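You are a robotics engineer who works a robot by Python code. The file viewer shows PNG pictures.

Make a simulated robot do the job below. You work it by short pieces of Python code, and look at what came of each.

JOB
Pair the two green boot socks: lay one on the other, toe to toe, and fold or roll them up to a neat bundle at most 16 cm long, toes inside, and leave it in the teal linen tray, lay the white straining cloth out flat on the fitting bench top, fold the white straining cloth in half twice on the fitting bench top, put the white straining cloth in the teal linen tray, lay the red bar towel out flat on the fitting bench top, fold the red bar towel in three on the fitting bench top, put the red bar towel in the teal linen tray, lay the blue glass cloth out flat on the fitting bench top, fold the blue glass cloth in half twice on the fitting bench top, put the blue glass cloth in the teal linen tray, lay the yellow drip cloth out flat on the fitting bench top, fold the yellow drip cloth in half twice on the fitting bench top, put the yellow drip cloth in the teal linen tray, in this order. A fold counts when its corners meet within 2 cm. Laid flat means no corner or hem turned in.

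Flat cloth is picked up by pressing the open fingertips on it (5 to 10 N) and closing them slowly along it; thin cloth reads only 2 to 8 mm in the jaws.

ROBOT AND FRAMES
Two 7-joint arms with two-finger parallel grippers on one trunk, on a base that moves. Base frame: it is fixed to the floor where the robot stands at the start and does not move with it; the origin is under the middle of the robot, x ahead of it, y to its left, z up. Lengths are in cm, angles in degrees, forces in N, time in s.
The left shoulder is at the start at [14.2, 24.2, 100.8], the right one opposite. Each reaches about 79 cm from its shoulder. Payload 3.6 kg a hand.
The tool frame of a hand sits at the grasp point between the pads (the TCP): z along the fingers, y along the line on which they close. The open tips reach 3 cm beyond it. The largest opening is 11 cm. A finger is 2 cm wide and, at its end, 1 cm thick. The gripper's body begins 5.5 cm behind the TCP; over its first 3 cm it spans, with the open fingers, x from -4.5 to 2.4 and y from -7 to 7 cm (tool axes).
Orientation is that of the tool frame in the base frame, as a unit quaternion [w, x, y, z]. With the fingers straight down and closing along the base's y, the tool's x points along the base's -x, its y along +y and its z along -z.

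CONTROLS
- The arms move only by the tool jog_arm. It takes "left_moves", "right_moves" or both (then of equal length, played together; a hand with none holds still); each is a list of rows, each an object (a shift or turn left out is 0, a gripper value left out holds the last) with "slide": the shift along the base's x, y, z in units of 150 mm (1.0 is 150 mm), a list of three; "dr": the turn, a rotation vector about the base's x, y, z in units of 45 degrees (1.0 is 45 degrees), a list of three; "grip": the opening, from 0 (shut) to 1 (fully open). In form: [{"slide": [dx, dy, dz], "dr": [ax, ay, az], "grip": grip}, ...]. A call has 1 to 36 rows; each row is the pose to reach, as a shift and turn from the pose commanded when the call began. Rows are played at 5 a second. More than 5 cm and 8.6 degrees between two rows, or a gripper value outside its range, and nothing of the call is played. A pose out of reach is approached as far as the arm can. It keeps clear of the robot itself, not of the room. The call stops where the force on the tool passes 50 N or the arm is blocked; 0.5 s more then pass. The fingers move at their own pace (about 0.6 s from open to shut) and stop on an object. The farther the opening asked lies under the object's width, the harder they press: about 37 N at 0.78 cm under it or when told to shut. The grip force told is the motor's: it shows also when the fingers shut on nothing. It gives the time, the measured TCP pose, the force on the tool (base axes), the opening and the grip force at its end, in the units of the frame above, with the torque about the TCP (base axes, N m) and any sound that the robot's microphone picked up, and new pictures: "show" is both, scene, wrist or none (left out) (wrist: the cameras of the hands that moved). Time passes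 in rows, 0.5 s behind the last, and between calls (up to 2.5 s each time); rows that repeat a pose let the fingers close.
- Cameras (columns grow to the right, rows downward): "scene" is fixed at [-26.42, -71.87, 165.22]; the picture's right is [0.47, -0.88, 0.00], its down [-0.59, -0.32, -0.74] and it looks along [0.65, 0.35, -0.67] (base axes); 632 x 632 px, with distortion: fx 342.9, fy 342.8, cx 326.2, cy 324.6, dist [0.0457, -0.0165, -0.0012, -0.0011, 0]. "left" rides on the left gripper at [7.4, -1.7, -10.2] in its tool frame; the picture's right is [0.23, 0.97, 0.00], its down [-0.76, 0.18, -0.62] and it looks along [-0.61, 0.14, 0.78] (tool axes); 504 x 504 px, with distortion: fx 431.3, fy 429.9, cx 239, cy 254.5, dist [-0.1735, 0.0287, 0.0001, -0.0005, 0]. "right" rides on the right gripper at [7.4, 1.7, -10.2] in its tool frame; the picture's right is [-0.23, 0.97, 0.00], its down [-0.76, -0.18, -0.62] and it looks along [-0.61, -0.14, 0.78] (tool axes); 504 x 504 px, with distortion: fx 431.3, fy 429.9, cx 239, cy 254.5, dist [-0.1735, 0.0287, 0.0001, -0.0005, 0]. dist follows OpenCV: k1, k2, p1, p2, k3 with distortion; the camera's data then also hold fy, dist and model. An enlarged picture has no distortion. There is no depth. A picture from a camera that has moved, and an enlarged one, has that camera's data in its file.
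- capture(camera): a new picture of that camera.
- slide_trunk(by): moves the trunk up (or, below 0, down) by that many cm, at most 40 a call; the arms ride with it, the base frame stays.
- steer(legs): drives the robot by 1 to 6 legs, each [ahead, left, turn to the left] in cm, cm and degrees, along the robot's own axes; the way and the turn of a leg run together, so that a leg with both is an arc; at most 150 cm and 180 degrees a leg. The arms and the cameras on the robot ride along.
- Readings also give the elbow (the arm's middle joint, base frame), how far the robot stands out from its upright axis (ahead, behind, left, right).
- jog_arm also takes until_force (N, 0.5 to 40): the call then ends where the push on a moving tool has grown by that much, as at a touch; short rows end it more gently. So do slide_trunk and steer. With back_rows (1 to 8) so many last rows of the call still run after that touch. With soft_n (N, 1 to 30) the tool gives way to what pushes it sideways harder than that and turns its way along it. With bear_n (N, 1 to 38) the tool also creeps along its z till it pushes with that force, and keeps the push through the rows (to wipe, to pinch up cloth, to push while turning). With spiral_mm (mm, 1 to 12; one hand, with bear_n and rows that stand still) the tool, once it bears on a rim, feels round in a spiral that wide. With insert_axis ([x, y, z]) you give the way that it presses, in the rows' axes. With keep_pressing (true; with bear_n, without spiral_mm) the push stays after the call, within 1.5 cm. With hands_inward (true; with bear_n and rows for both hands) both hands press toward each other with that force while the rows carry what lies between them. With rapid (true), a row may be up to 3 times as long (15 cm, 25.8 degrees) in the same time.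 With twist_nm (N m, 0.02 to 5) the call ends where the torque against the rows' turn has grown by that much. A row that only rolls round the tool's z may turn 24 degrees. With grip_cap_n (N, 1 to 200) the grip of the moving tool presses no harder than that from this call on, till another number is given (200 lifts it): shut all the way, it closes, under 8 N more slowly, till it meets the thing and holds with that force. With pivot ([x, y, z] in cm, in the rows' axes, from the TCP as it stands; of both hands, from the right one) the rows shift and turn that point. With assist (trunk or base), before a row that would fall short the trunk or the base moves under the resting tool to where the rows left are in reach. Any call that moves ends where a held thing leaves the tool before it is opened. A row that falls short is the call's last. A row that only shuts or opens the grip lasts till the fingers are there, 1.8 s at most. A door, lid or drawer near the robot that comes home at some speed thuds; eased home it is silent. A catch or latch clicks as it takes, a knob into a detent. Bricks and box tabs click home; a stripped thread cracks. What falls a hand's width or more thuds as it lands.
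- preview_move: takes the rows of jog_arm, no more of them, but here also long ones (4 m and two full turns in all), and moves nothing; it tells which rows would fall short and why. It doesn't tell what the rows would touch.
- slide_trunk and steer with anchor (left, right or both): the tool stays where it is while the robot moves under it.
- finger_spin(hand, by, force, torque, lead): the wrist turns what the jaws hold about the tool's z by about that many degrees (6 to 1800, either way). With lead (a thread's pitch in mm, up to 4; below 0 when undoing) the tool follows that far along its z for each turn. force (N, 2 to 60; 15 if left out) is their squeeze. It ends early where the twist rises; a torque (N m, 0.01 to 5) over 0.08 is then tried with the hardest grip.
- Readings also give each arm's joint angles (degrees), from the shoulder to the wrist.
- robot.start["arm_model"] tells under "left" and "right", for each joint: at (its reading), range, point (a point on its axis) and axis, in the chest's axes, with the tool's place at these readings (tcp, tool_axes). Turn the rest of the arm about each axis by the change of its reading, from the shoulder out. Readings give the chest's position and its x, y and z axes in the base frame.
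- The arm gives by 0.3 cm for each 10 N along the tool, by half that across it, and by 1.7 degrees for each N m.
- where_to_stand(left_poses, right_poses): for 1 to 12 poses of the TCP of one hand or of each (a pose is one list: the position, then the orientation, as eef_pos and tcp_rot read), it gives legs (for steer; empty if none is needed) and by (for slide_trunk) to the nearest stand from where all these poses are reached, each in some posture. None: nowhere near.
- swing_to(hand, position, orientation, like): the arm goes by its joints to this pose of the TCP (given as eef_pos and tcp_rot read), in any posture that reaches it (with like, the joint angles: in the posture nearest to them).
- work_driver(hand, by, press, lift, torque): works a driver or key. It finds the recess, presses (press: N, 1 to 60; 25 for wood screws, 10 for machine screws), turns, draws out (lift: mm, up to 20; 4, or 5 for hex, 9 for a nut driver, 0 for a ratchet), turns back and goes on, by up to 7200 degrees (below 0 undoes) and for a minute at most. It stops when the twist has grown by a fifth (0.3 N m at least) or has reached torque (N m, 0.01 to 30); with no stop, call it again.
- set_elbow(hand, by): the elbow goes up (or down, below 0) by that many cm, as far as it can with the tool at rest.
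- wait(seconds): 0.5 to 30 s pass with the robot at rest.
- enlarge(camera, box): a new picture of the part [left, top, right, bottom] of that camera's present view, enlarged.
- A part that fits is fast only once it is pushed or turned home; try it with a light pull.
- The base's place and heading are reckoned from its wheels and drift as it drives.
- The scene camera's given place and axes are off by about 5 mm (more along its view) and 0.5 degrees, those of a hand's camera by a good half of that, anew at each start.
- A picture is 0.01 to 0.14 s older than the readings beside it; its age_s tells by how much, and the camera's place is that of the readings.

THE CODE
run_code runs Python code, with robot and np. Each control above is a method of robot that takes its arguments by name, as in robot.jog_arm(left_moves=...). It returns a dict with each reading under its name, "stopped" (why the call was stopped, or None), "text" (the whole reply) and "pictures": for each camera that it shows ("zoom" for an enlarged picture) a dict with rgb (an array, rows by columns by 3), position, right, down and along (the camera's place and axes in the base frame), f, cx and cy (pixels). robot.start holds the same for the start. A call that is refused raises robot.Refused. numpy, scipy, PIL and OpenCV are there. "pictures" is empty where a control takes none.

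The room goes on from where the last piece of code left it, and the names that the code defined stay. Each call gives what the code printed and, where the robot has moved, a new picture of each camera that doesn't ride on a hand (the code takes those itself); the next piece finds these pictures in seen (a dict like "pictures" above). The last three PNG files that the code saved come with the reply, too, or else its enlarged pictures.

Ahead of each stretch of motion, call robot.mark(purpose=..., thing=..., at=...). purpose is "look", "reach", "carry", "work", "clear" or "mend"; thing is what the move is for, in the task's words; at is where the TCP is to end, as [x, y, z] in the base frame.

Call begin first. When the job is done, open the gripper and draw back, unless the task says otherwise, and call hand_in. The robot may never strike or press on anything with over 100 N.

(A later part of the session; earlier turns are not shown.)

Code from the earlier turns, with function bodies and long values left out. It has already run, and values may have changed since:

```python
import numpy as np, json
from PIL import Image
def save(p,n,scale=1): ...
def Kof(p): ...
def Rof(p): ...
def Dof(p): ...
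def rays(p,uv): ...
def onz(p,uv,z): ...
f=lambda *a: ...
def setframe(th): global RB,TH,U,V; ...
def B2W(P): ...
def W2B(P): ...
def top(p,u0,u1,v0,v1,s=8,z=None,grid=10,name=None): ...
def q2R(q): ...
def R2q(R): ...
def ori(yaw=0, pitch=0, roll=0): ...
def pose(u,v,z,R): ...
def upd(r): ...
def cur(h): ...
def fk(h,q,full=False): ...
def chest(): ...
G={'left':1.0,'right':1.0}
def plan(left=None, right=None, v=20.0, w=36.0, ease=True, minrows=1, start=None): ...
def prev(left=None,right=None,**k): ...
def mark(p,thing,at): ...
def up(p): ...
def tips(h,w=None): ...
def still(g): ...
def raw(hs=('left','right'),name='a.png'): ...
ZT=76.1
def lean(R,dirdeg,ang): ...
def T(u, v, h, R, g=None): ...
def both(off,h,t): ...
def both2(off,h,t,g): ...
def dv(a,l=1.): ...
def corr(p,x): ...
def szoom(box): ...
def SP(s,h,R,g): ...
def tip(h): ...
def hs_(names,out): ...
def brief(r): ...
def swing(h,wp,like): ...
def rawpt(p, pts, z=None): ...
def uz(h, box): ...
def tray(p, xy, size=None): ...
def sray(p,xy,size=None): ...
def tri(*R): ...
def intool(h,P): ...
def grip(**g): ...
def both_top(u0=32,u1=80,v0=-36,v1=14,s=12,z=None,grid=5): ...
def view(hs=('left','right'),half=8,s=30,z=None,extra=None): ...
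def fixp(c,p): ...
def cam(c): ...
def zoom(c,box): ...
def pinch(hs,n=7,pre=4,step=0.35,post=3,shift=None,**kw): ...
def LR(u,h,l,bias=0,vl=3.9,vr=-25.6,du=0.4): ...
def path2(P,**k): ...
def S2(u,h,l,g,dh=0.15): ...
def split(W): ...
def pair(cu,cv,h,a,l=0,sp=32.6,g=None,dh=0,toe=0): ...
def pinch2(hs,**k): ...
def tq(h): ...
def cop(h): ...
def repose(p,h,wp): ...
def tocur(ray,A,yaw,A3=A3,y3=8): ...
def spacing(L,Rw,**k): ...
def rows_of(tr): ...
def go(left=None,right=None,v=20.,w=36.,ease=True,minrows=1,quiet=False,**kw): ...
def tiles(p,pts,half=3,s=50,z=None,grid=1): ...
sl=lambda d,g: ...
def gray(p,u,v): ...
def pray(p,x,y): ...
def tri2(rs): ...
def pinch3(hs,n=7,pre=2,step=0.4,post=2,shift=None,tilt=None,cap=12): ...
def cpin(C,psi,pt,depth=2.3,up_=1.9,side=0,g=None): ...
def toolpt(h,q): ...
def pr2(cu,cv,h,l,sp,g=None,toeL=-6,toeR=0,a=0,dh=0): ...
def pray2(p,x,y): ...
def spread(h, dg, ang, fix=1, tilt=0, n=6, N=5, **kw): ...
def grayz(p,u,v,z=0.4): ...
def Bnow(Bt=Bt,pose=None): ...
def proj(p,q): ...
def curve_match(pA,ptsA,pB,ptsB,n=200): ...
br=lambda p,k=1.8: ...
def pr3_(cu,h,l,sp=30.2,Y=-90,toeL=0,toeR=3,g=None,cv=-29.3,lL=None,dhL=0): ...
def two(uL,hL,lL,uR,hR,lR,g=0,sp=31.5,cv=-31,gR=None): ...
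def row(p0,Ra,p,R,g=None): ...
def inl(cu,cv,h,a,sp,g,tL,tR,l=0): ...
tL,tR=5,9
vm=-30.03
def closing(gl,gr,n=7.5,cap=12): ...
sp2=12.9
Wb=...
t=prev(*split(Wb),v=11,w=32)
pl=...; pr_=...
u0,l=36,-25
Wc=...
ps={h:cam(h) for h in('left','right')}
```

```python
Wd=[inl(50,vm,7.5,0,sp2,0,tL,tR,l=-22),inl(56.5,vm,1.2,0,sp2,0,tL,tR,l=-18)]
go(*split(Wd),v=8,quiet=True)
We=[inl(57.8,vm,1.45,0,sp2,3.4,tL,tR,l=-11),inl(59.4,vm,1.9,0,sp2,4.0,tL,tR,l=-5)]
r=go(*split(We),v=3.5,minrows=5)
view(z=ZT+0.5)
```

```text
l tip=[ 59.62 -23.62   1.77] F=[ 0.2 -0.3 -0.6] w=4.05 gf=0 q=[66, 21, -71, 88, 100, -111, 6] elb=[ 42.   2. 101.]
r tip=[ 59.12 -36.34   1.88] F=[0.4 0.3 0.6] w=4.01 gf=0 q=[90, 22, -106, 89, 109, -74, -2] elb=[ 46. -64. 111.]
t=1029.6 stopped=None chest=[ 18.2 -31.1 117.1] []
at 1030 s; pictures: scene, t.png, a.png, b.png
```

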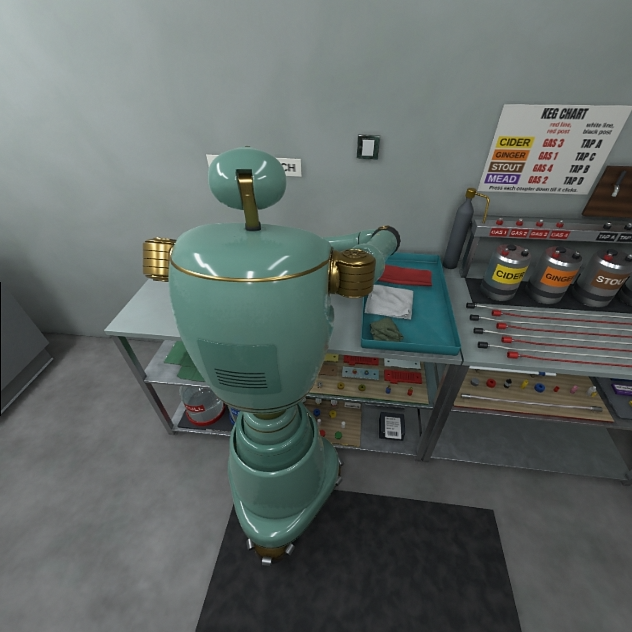

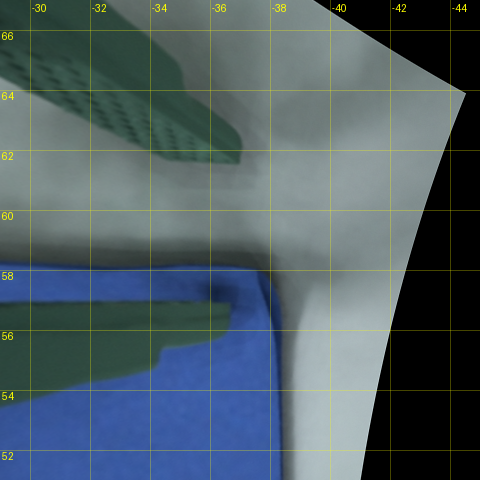

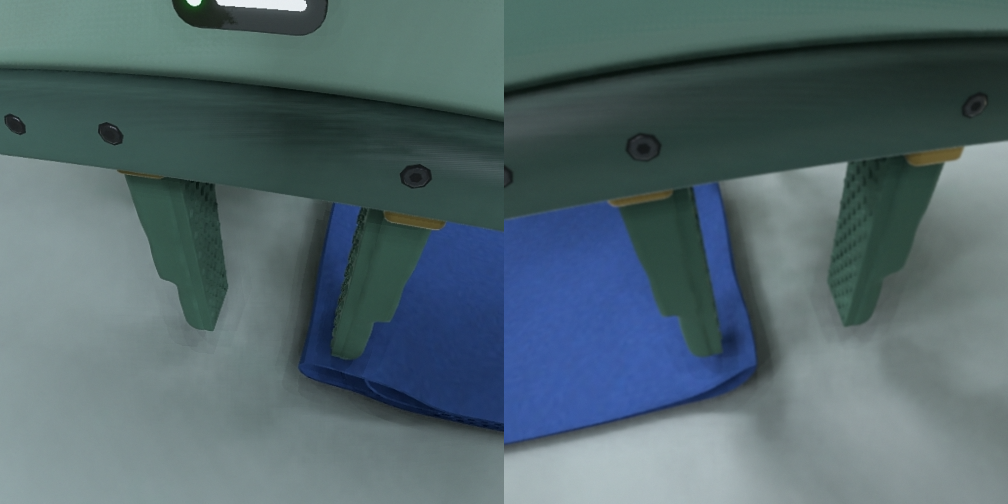

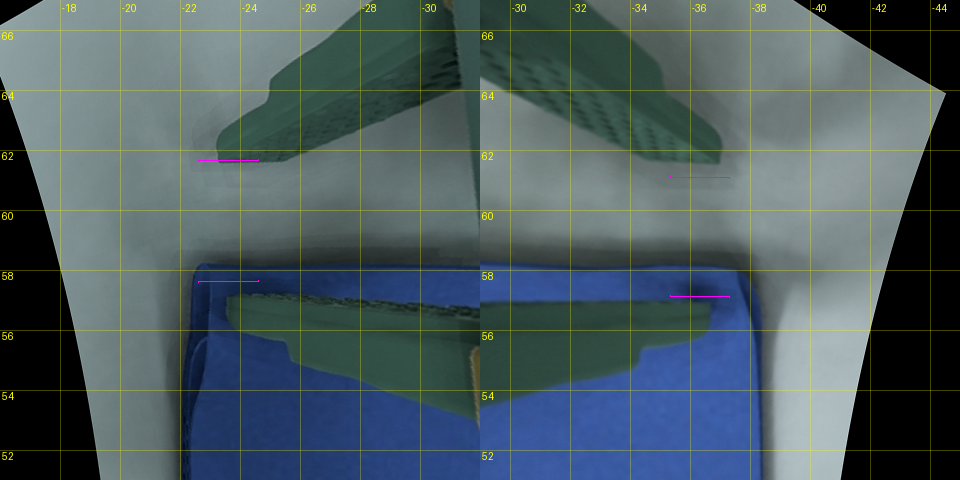

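```python
mark('clear','blue glass cloth',[52,vm,ZT+15])
W=[inl(59,vm,5,0,sp2,4.6,tL,tR,l=-5),inl(53,vm,11.5,0,15,6.2,5,7,l=-8)]
r=go(*split(W),v=10)
ps=both_top(36,62,-42,-18,s=20,grid=2,z=ZT+0.5)
pl=uz('left',[120,300,504,504]);pr_=uz('right',[10,280,400,504]);Image.fromarray(np.hstack([br(pl,1.6),br(pr_,1.5)])).save('c.png')
```

```text
l tip=[ 52.76 -22.59  11.29] F=[ 0.2 -0.6 -0.2] w=6.26 gf=0 q=[76, 30, -74, 110, 120, -119, 28] elb=[ 43.   6. 106.]
r tip=[ 53.23 -37.78  11.48] F=[-0.2  0.1 -0.1] w=6.20 gf=0 q=[104, 28, -107, 109, 119, -81, 12] elb=[ 45. -67. 118.]
t=1032.2 stopped=None chest=[ 18.2 -31.1 117.1] []
at 1032 s; pictures: scene, a.png, b.png, c.png
```

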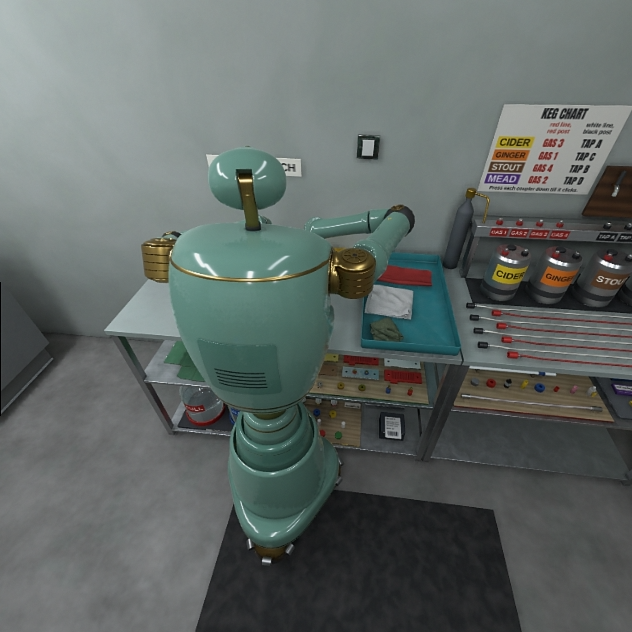

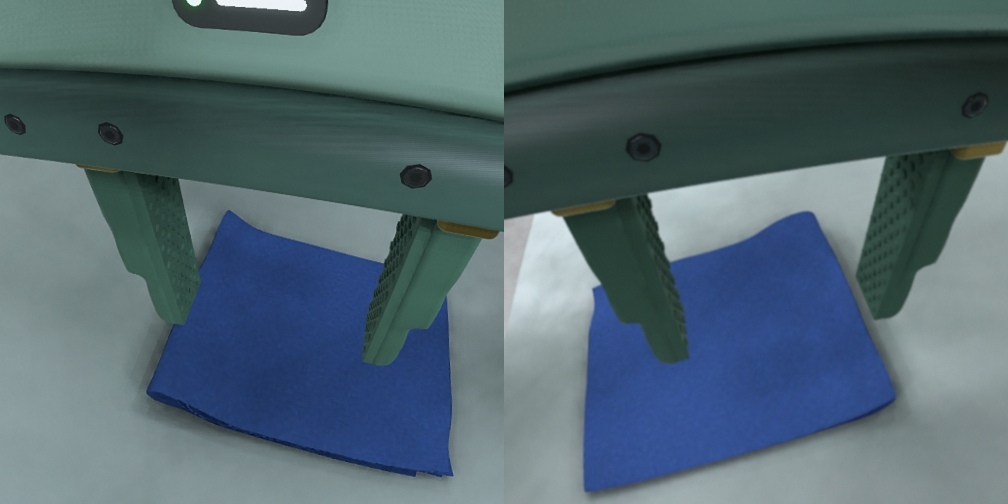

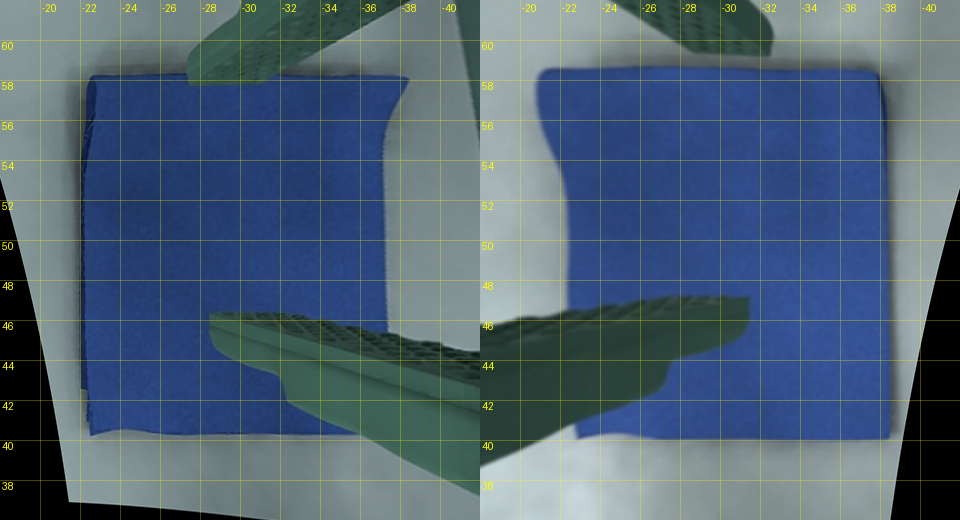

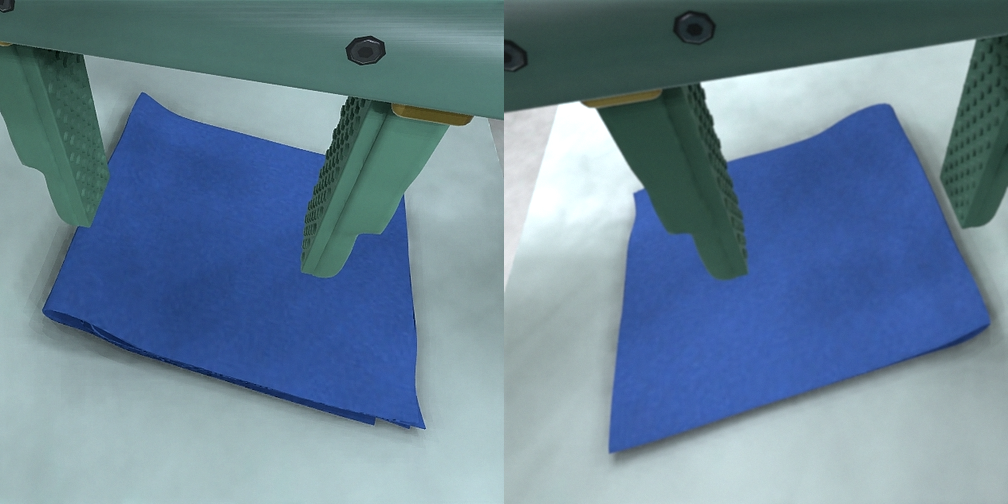

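```python
pl=uz('left',[390,430,470,504]);pl2=uz('left',[135,350,265,460]);pl3=uz('left',[260,380,400,490])
Image.fromarray(np.hstack([br(pl,2.0),br(pl2,2.0)])).save('a.png');Image.fromarray(br(pl3,2.0)).save('c.png')
pr_=uz('right',[65,430,150,504]);pr3=uz('right',[290,340,410,450]);Image.fromarray(np.hstack([br(pr_,1.6),br(pr3,1.8)])).save('b.png')
```

```text
at 1032 s; pictures: a.png, c.png, b.png
```

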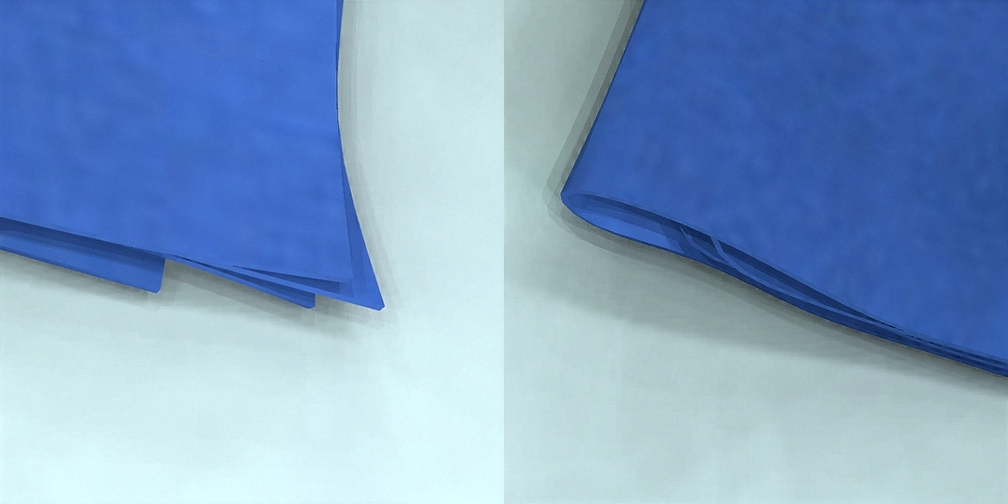

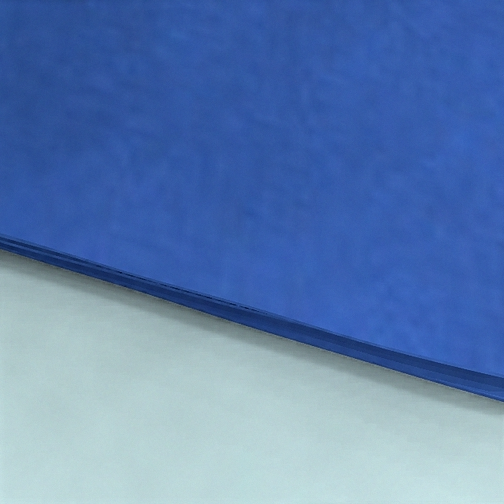

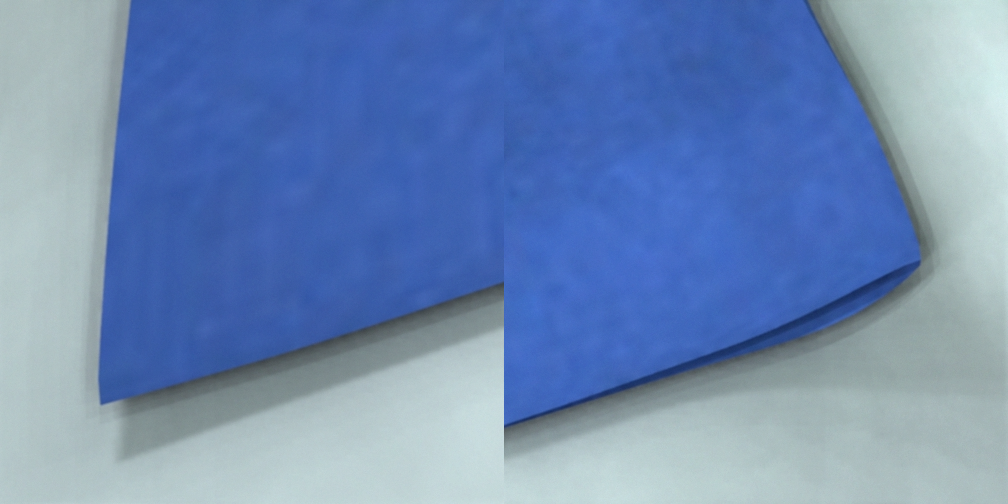

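```python
def onh(p,xy,hh):
    o,d=tray(p,xy);return o+d*(ZT+hh-o[2])/d[2]-[0,0,ZT]
C4=np.array([onh(pl,(352,282),0.75),onh(pl,(383,308),0.55),onh(pl,(315,306),0.35),onh(pl,(160,292),0.1)]);print(C4.round(2))
print(np.linalg.norm(C4[:,None]-C4[None],axis=2).round(2))
pr5=uz('right',[70,265,140,335]);Image.fromarray(br(pr5,1.6)).save('a.png')
for xy,hh in[((565-504,195),0.7),((680-504,228),0.7),((715-504,238),0.7)]:print(onh(pl2,xy,hh).round(2))
print(W2B(pl['position'])-[0,0,ZT],W2B(pr5['position'])-[0,0,ZT])
```

```text
[[ 40.67 -22.61   0.75]
 [ 40.26 -22.52   0.55]
 [ 40.87 -22.41   0.35]
 [ 42.39 -22.19   0.1 ]]
[[0.   0.47 0.49 1.88]
 [0.47 0.   0.66 2.21]
 [0.49 0.66 0.   1.56]
 [1.88 2.21 1.56 0.  ]]
[ 58.15 -22.6    0.7 ]
[ 56.39 -22.62   0.7 ]
[ 55.86 -22.63   0.7 ]
[ 53.16 -14.07  23.79] [ 52.68 -46.76  23.9 ]
at 1032 s; pictures: a.png
```

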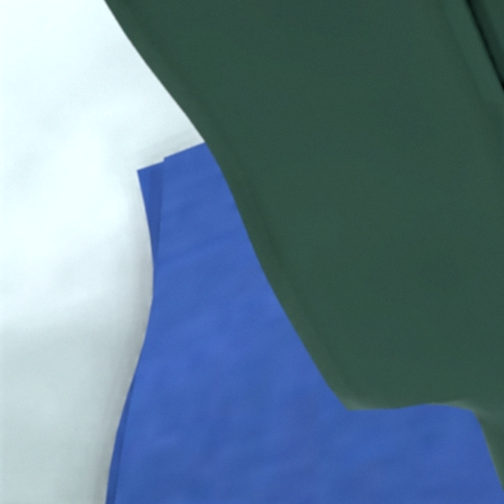

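```python
vm=-30.25;sp3=11.6;tL,tR=6,8
mark('mend','blue glass cloth',[56.4,vm,ZT+3])
Wa=[inl(56.3,vm,3,0,sp3,5.5,tL,tR,l=-3.5),inl(56.4,vm,1.8,0,sp3,5.5,tL,tR,l=-3.5)]
Wb=[inl(53.8,vm,0.4,0,sp3,0,tL,tR,l=-3),inl(55,vm,9,0,sp3,0,tL,tR,l=0),inl(63,vm,16,0,sp3,0,tL,tR,l=10),inl(60,vm,13,0,sp3,0,tL,tR,l=18),inl(54,vm,10,0,sp3,0,tL,tR,l=18),inl(46,vm,1.2,0,sp3,0,tL,tR,l=12),inl(43,vm,2,0,sp3,4,tL,tR,l=4)]
t=prev(*split(Wa+Wb),v=11)
if 'every' in t:
    go(*split(Wa),v=9,quiet=True)
    r=go(*split([inl(56.4,vm,-0.1,0,sp3,5.5,tL,tR,l=-3.5)]),v=4,until_force=3.5,quiet=True)
    r=upd(robot.jog_arm(left_moves=[still(G['left'])]*4,right_moves=[still(G['right'])]*4,bear_n=5));brief(r)
    print(cop('left'),cop('right'))
    view(z=ZT+0.4)
```

```text
28 rows: every row is in reach
l tip=[ 56.33 -24.46   0.43] F=[ 0.3 -0.9  1.2] w=5.54 gf=0 q=[62, 24, -72, 96, 94, -108, 10] elb=[40.  3. 99.]
r tip=[ 56.15 -35.89   0.35] F=[0.  1.2 0.3] w=5.57 gf=0 q=[89, 22, -109, 96, 101, -72, 6] elb=[ 46. -64. 110.]
t=1036.4 stopped=stopped in row 4 (right hand): the force on the tool changed by as much as was asked; the commanded pose now lies on the row's line, as far along as the tool got chest=[ 18.1 -31.  117.1] ["stopped in row 4 (right hand): the force on the tool changed by as much as was asked; the commanded pose now lies on the row's line, as far along as the tool got"]
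l tip=[ 56.24 -24.32   0.34] F=[0.3 0.4 4.3] w=5.54 gf=0 q=[61, 24, -72, 96, 94, -108, 10] elb=[40.  3. 99.]
r tip=[ 56.19 -35.87   0.31] F=[-3.2 -1.8  5.9] w=5.53 gf=0 q=[89, 22, -109, 95, 101, -72, 6] elb=[ 46. -64. 110.]
t=1037.3 stopped=None chest=[ 18.  -31.1 117.3] ['left_mean force: [0.18, 0.61, 2.42]', 'right_mean force: [-3.02, -1.73, 5.14]']
(-4.15, 4.3) (-3.26, 5.9)
at 1037 s; pictures: scene, t.png, a.png, b.png
```

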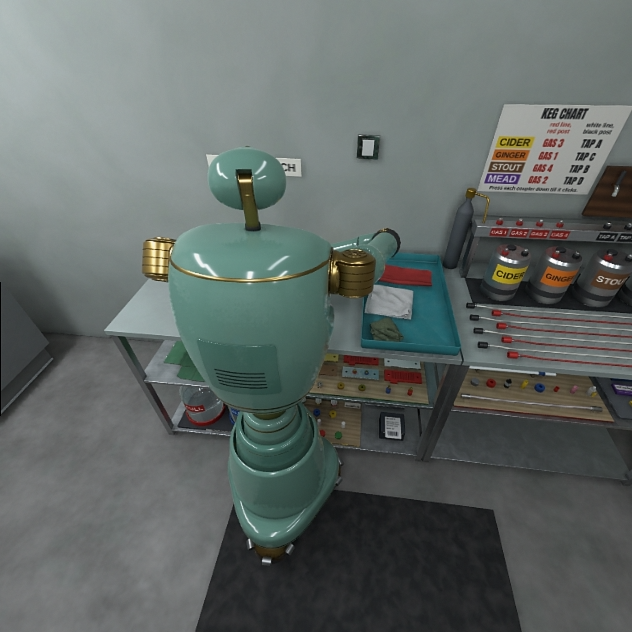

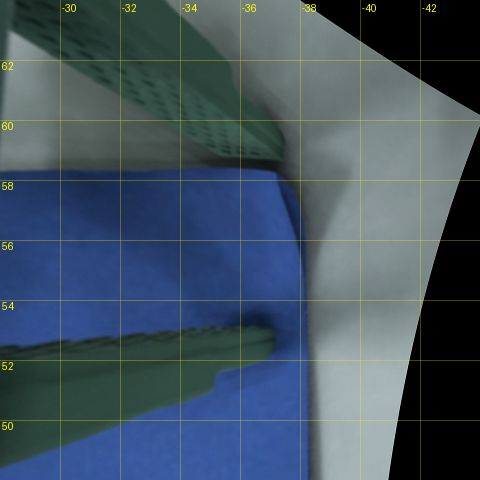

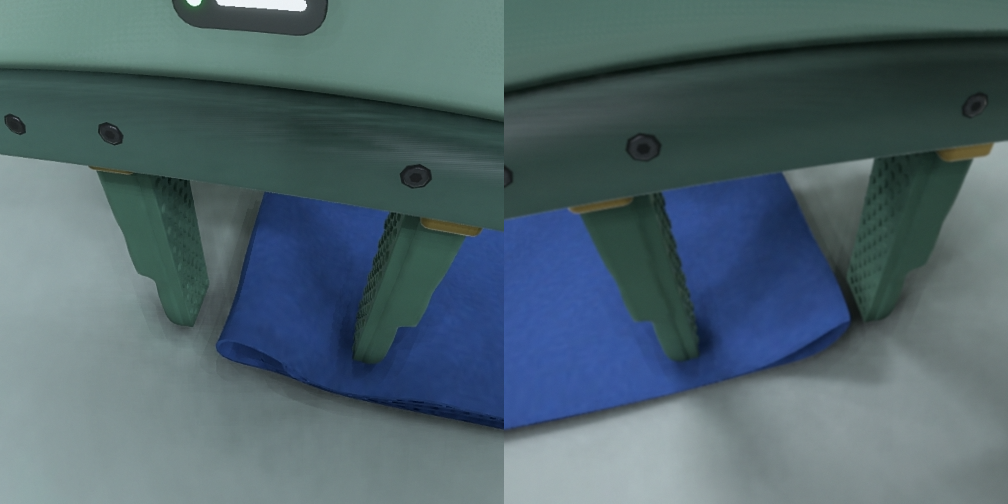

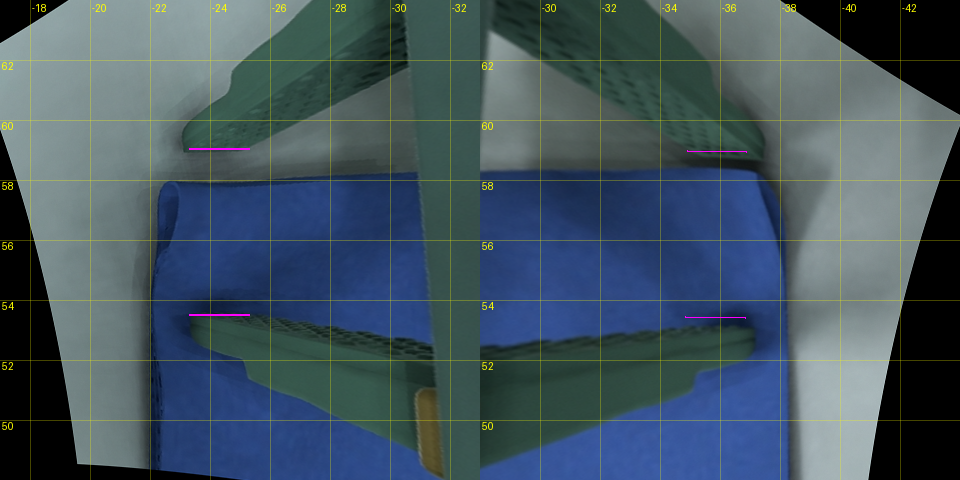

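```python
r=pinch3(['left','right'],n=5,pre=2,step=0.45,shift={h:dv(180,2.55) for h in('left','right')},tilt={'left':(0,-0.8),'right':(0,1.2)},cap=12)
pl=uz('left',[170,250,370,450]);pr_=uz('right',[190,240,390,440]);Image.fromarray(np.hstack([br(pl,1.6),br(pr_,1.6)])).save('a.png')
```

```text
l tip=[ 53.89 -24.45   0.42] F=[-0.2 -0.   5.6] w=1.71 gf=10 q=[60, 25, -73, 101, 95, -108, 13] elb=[40.  4. 99.]
r tip=[ 53.57 -35.94   0.24] F=[-0.4  0.4  5.3] w=1.41 gf=10 q=[89, 24, -110, 102, 96, -71, 13] elb=[ 46. -65. 110.]
t=1041.5 stopped=None chest=[ 18.  -31.1 117.3] ['left_mean force: [1.95, -0.64, 5.83]', 'right_mean force: [-0.1, 0.97, 4.8]']
at 1042 s; pictures: scene, a.png
```

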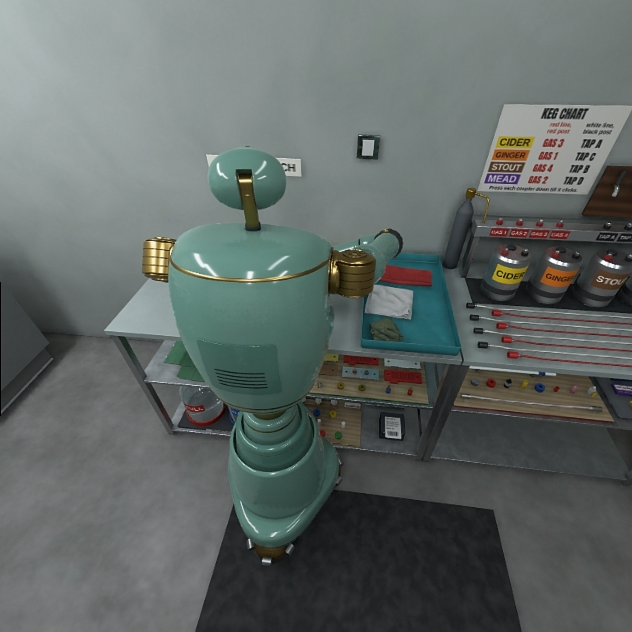

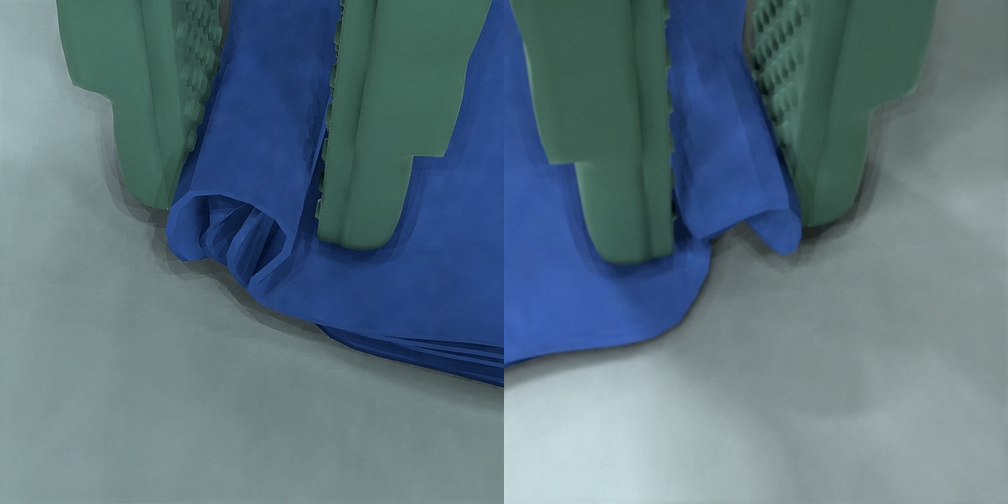

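```python
G['left']=G['right']=0
mark('mend','blue glass cloth',[52,vm,ZT+4])
sp3=11.45
f=lambda u,h,l,g=0:inl(u,vm,h,0,sp3,g,tL,tR,l=l)
W1=[f(53.8,4,-3),f(55,12,2),f(64,16.5,14),f(72,15.5,24)]
W2=[f(69,12.9,26),f(63,10.5,28),f(57.5,5.8,33),f(54,2.0,35)]
W3=[f(53,2.5,35,2.6),f(52,3.2,35,4.6),f(48,8,30,4.8)]
t=prev(*split(W1+W2+W3),v=11)
if 'every' in t:
    r=go(*split(W1),v=10)
    pl=uz('left',[170,250,424,504]);pr_=uz('right',[130,240,394,504]);Image.fromarray(np.hstack([br(pl,1.6),br(pr_,1.6)])).save('a.png')
```

```text
29 rows: every row is in reach
l tip=[ 71.99 -24.49  15.35] F=[-0.9 -0.5 -0.6] w=1.57 gf=10 q=[77, 20, -66, 91, 82, -107, 4] elb=[ 45.   2. 106.]
r tip=[ 72.15 -35.86  15.15] F=[-0.3 -0.1  0.5] w=1.14 gf=10 q=[102, 22, -102, 91, 90, -74, 4] elb=[ 46. -64. 118.]
t=1045.2 stopped=None chest=[ 18.3 -31.  117. ] []
at 1045 s; pictures: scene, a.png
```

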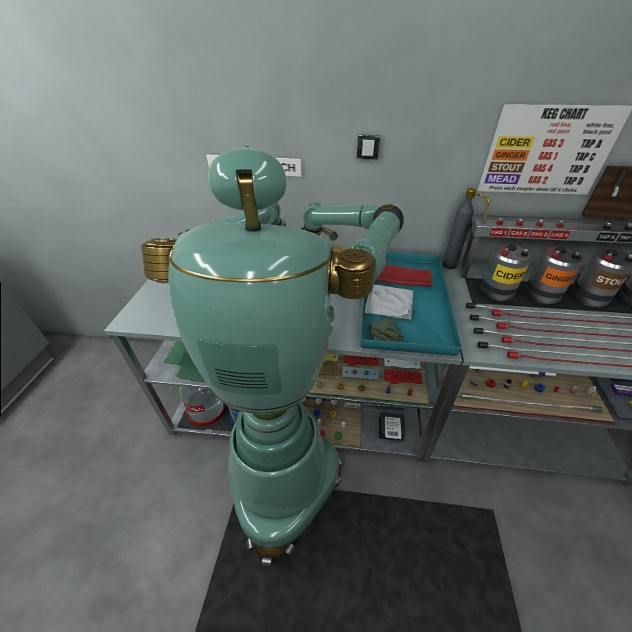

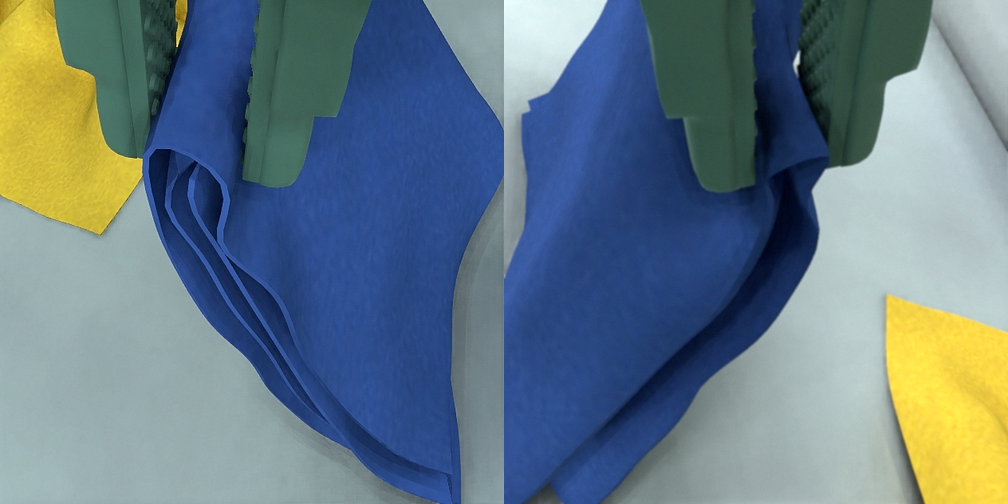

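```python
ps=both_top(56,80,-42,-18,s=20,grid=2,z=ZT+0.4)
pl=uz('left',[300,400,420,504]);pr_=uz('right',[90,250,190,350]);Image.fromarray(np.hstack([br(pl,1.8),br(pr_,1.6)])).save('c.png')
```

```text
at 1045 s; pictures: a.png, b.png, c.png
```

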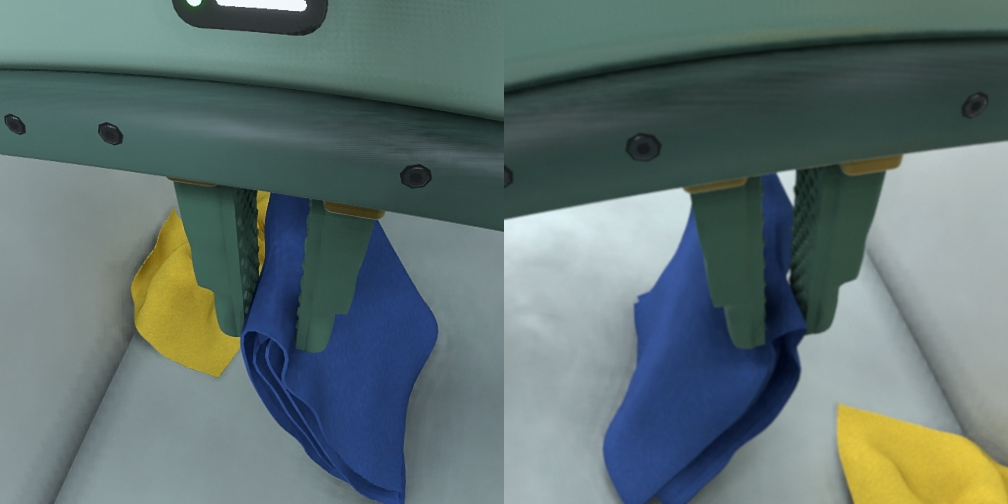

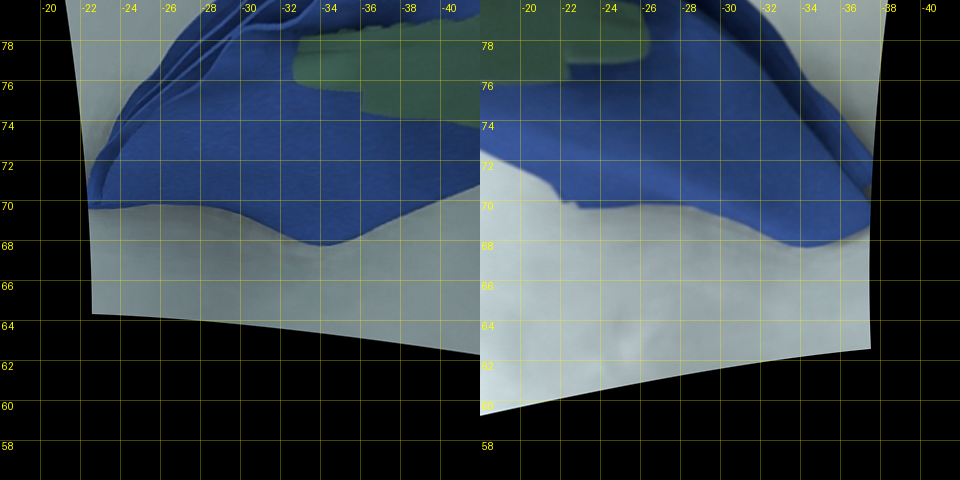

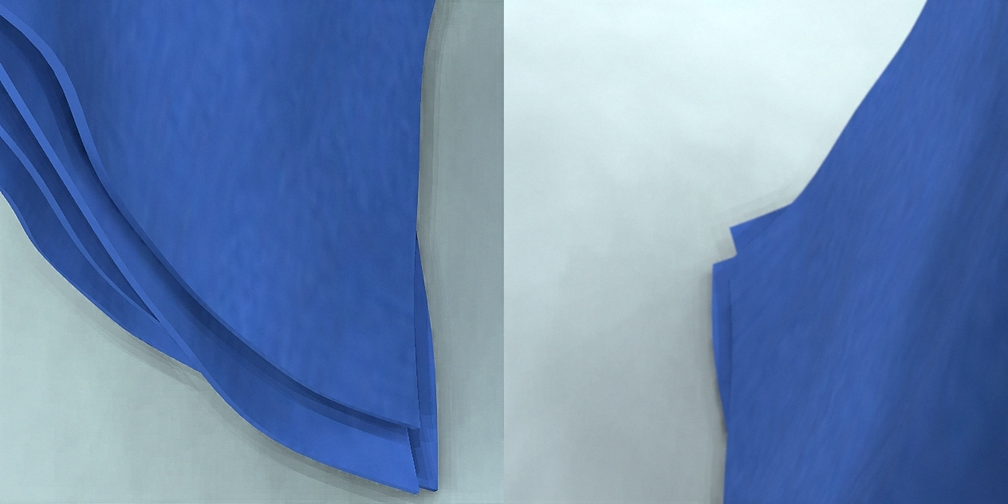

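```python
mark('mend','blue glass cloth',[60,vm,ZT+4])
W1=[f(69,19,14),f(54,20,-4),f(42,18.6,-18),f(40.5,17.3,-20),f(43.5,15.5,-20),f(49.5,12.9,-20)]
W2=[f(55,7.7,-18),f(61,1.3,-12)]
t=prev(*split(W1+W2),v=11)
if 'every' in t:
    r=go(*split(W1),v=11)
    ps={h:cam(h) for h in('left','right')};Image.fromarray(np.hstack([br(ps[h],1.4) for h in ps])).save('a.png')
```

```text
28 rows: every row is in reach
l tip=[ 49.58 -24.63  13.14] F=[-0.1 -0.4  0.2] w=1.60 gf=11 q=[79, 27, -77, 106, 134, -119, 30] elb=[ 44.   5. 107.]
r tip=[ 49.55 -35.98  13.05] F=[ 0.1  0.2 -0.1] w=0.58 gf=13 q=[102, 26, -105, 106, 134, -86, 12] elb=[ 46. -66. 117.]
t=1050.1 stopped=None chest=[ 17.9 -31.1 117.2] []
at 1050 s; pictures: scene, a.png
```

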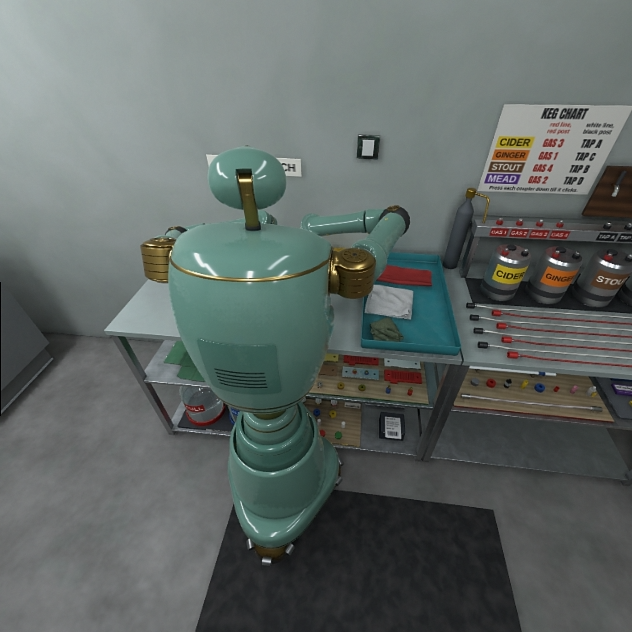

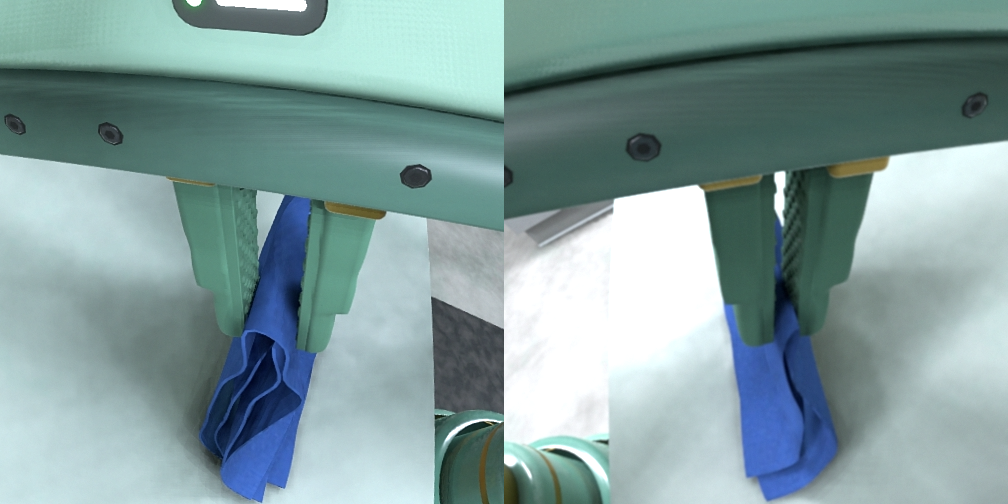

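```python
go(*split(W2),v=8,quiet=True)
We=[f(61.6,1.5,-8,3.6),f(62.2,1.9,-5,4.4)]
go(*split(We),v=3,minrows=4,quiet=True)
W=[f(62,5,-5,4.8),inl(56.5,vm,11,0,14.5,6.0,5,7,l=-8)]
r=go(*split(W),v=10)
ps=both_top(40,66,-42,-18,s=20,grid=2,z=ZT+0.5)
pl=uz('left',[120,300,504,504]);pr_=uz('right',[10,280,400,504]);Image.fromarray(np.hstack([br(pl,1.6),br(pr_,1.5)])).save('c.png')
```

```text
l tip=[ 56.41 -22.98  11.11] F=[-0.8  0.7  0.3] w=5.94 gf=0 q=[77, 27, -74, 101, 119, -119, 21] elb=[ 44.   5. 106.]
r tip=[ 56.36 -37.49  11.07] F=[-0.3 -0.4 -0.1] w=6.01 gf=0 q=[102, 26, -106, 101, 122, -83, 7] elb=[ 46. -67. 117.]
t=1057.4 stopped=None chest=[ 18.1 -31.1 117. ] []
at 1057 s; pictures: scene, a.png, b.png, c.png
```

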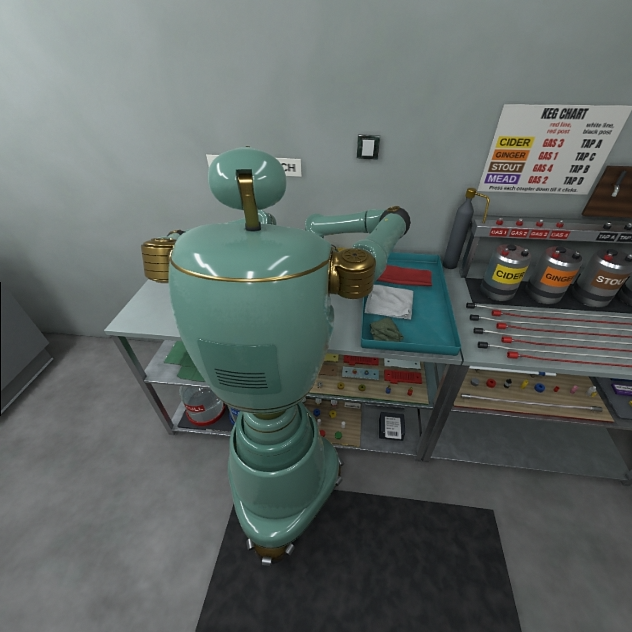

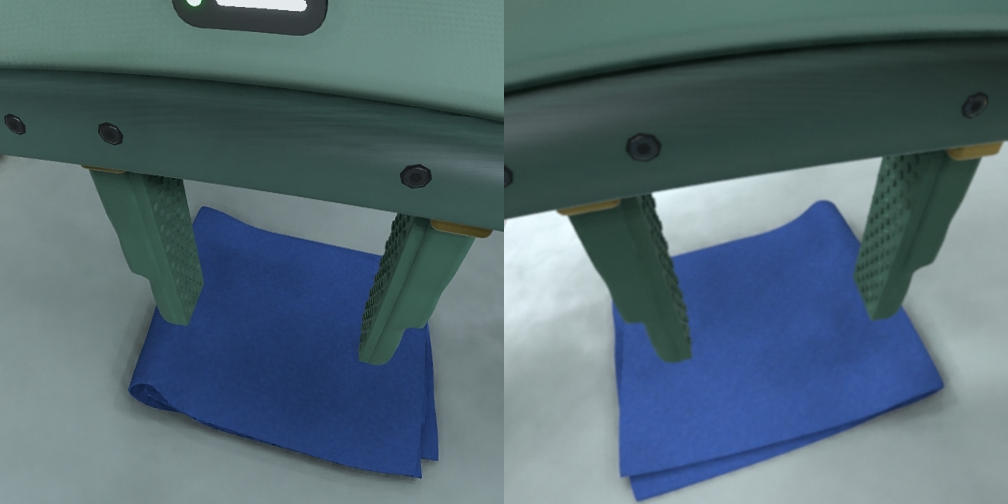

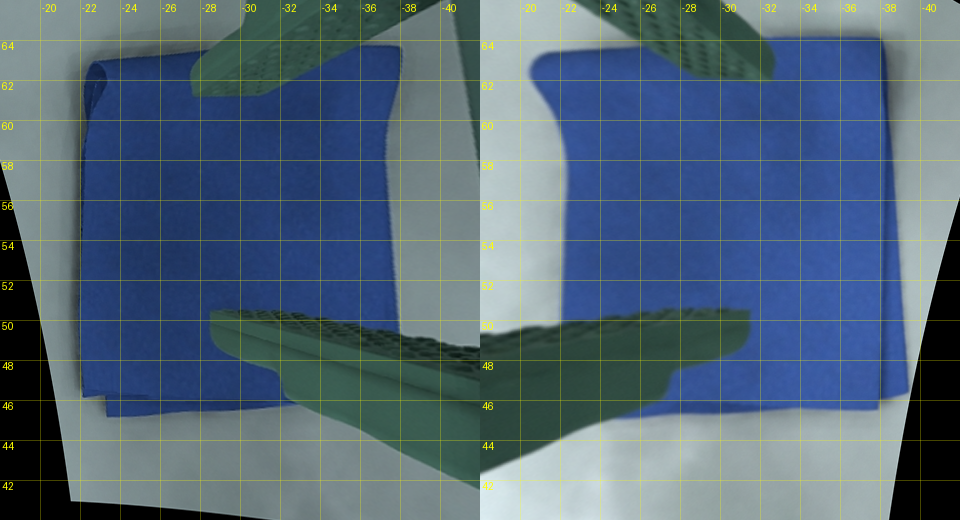

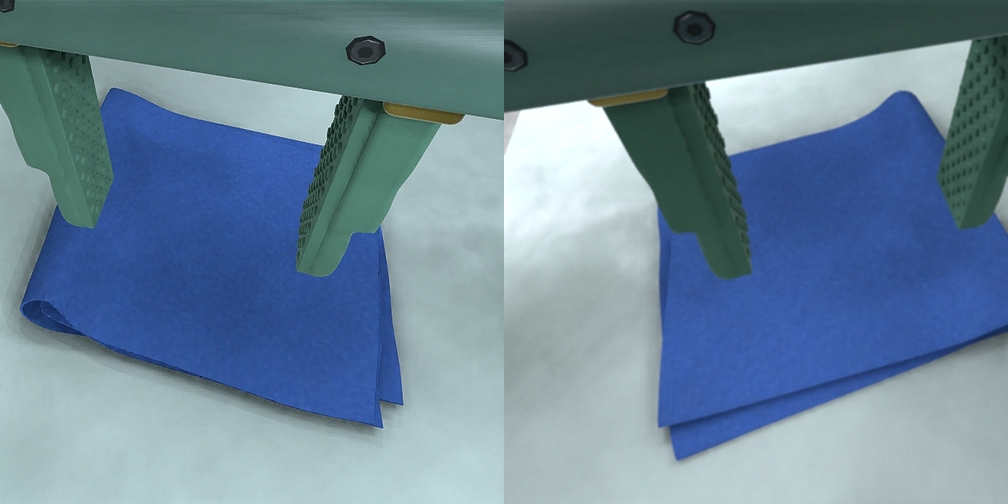

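```python
pl=uz('left',[385,420,465,500]);pr_=uz('right',[95,440,165,504])
Image.fromarray(np.hstack([br(pl,2.0),br(pr_,1.7)])).save('a.png')
top(pl,43,49,-26,-20,s=80,grid=1,name='/tmp/t1.png',z=ZT+.4);top(pr_,43,49,-42,-36,s=80,grid=1,name='/tmp/t2.png',z=ZT+.4);hs_(['/tmp/t1.png','/tmp/t2.png'],'b.png')
pl2=uz('left',[115,345,215,445]);Image.fromarray(br(pl2,2.0)).save('c.png')
```

```text
at 1057 s; pictures: t2.png, b.png, c.png
```

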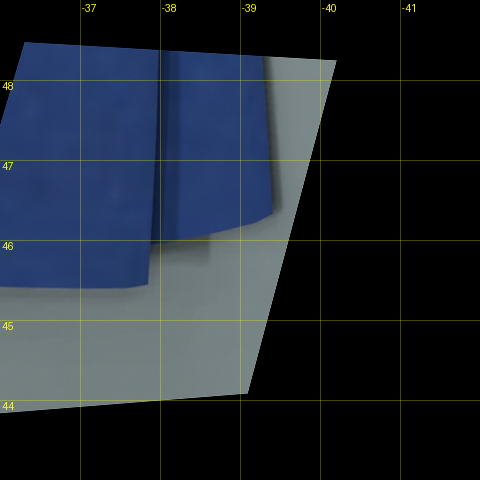

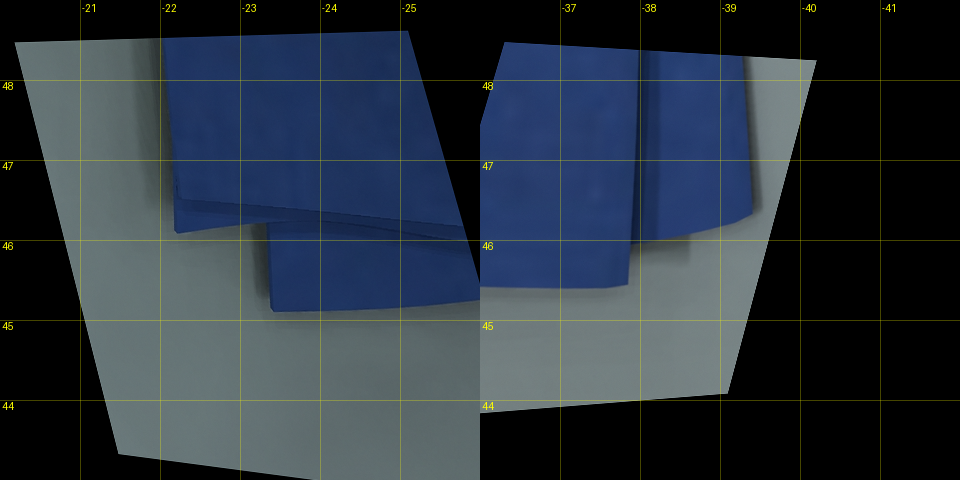

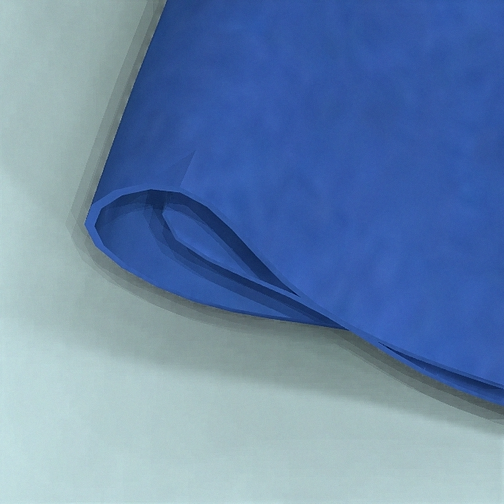

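```python
mark('work','blue glass cloth',[48,-37,ZT+3.4])
RL=lean(ori(-90,3),0,-5);RR=ori(90,11)
L=[T(45,-24.2,5,RL,3),T(43.45,-24.7,1.5,RL,3)];R=[T(49,-36.2,5,RR,1.5),T(48,-35.6,1.6,RR,0.6)]
t=prev(L+[T(43.45,-24.7,0,RL,3)],R+[T(48,-35.6,0,RR,0.6)],v=10)
if 'every' in t:
    r=go(L,R,v=10)
    view(z=ZT+0.3,half=6,s=40)
```

```text
11 rows: every row is in reach
l tip=[ 43.74 -24.44   1.34] F=[ 0.2 -0.5  0.2] w=3.11 gf=0 q=[60, 28, -83, 120, 95, -114, 36] elb=[39.  6. 99.]
r tip=[ 48.32 -35.66   1.79] F=[-0.7 -0.1 -0.6] w=1.30 gf=0 q=[89, 28, -112, 117, 85, -71, 26] elb=[ 45. -67. 111.]
t=1060.6 stopped=None chest=[ 18.  -31.1 117.1] []
at 1061 s; pictures: scene, t.png, a.png, b.png
```

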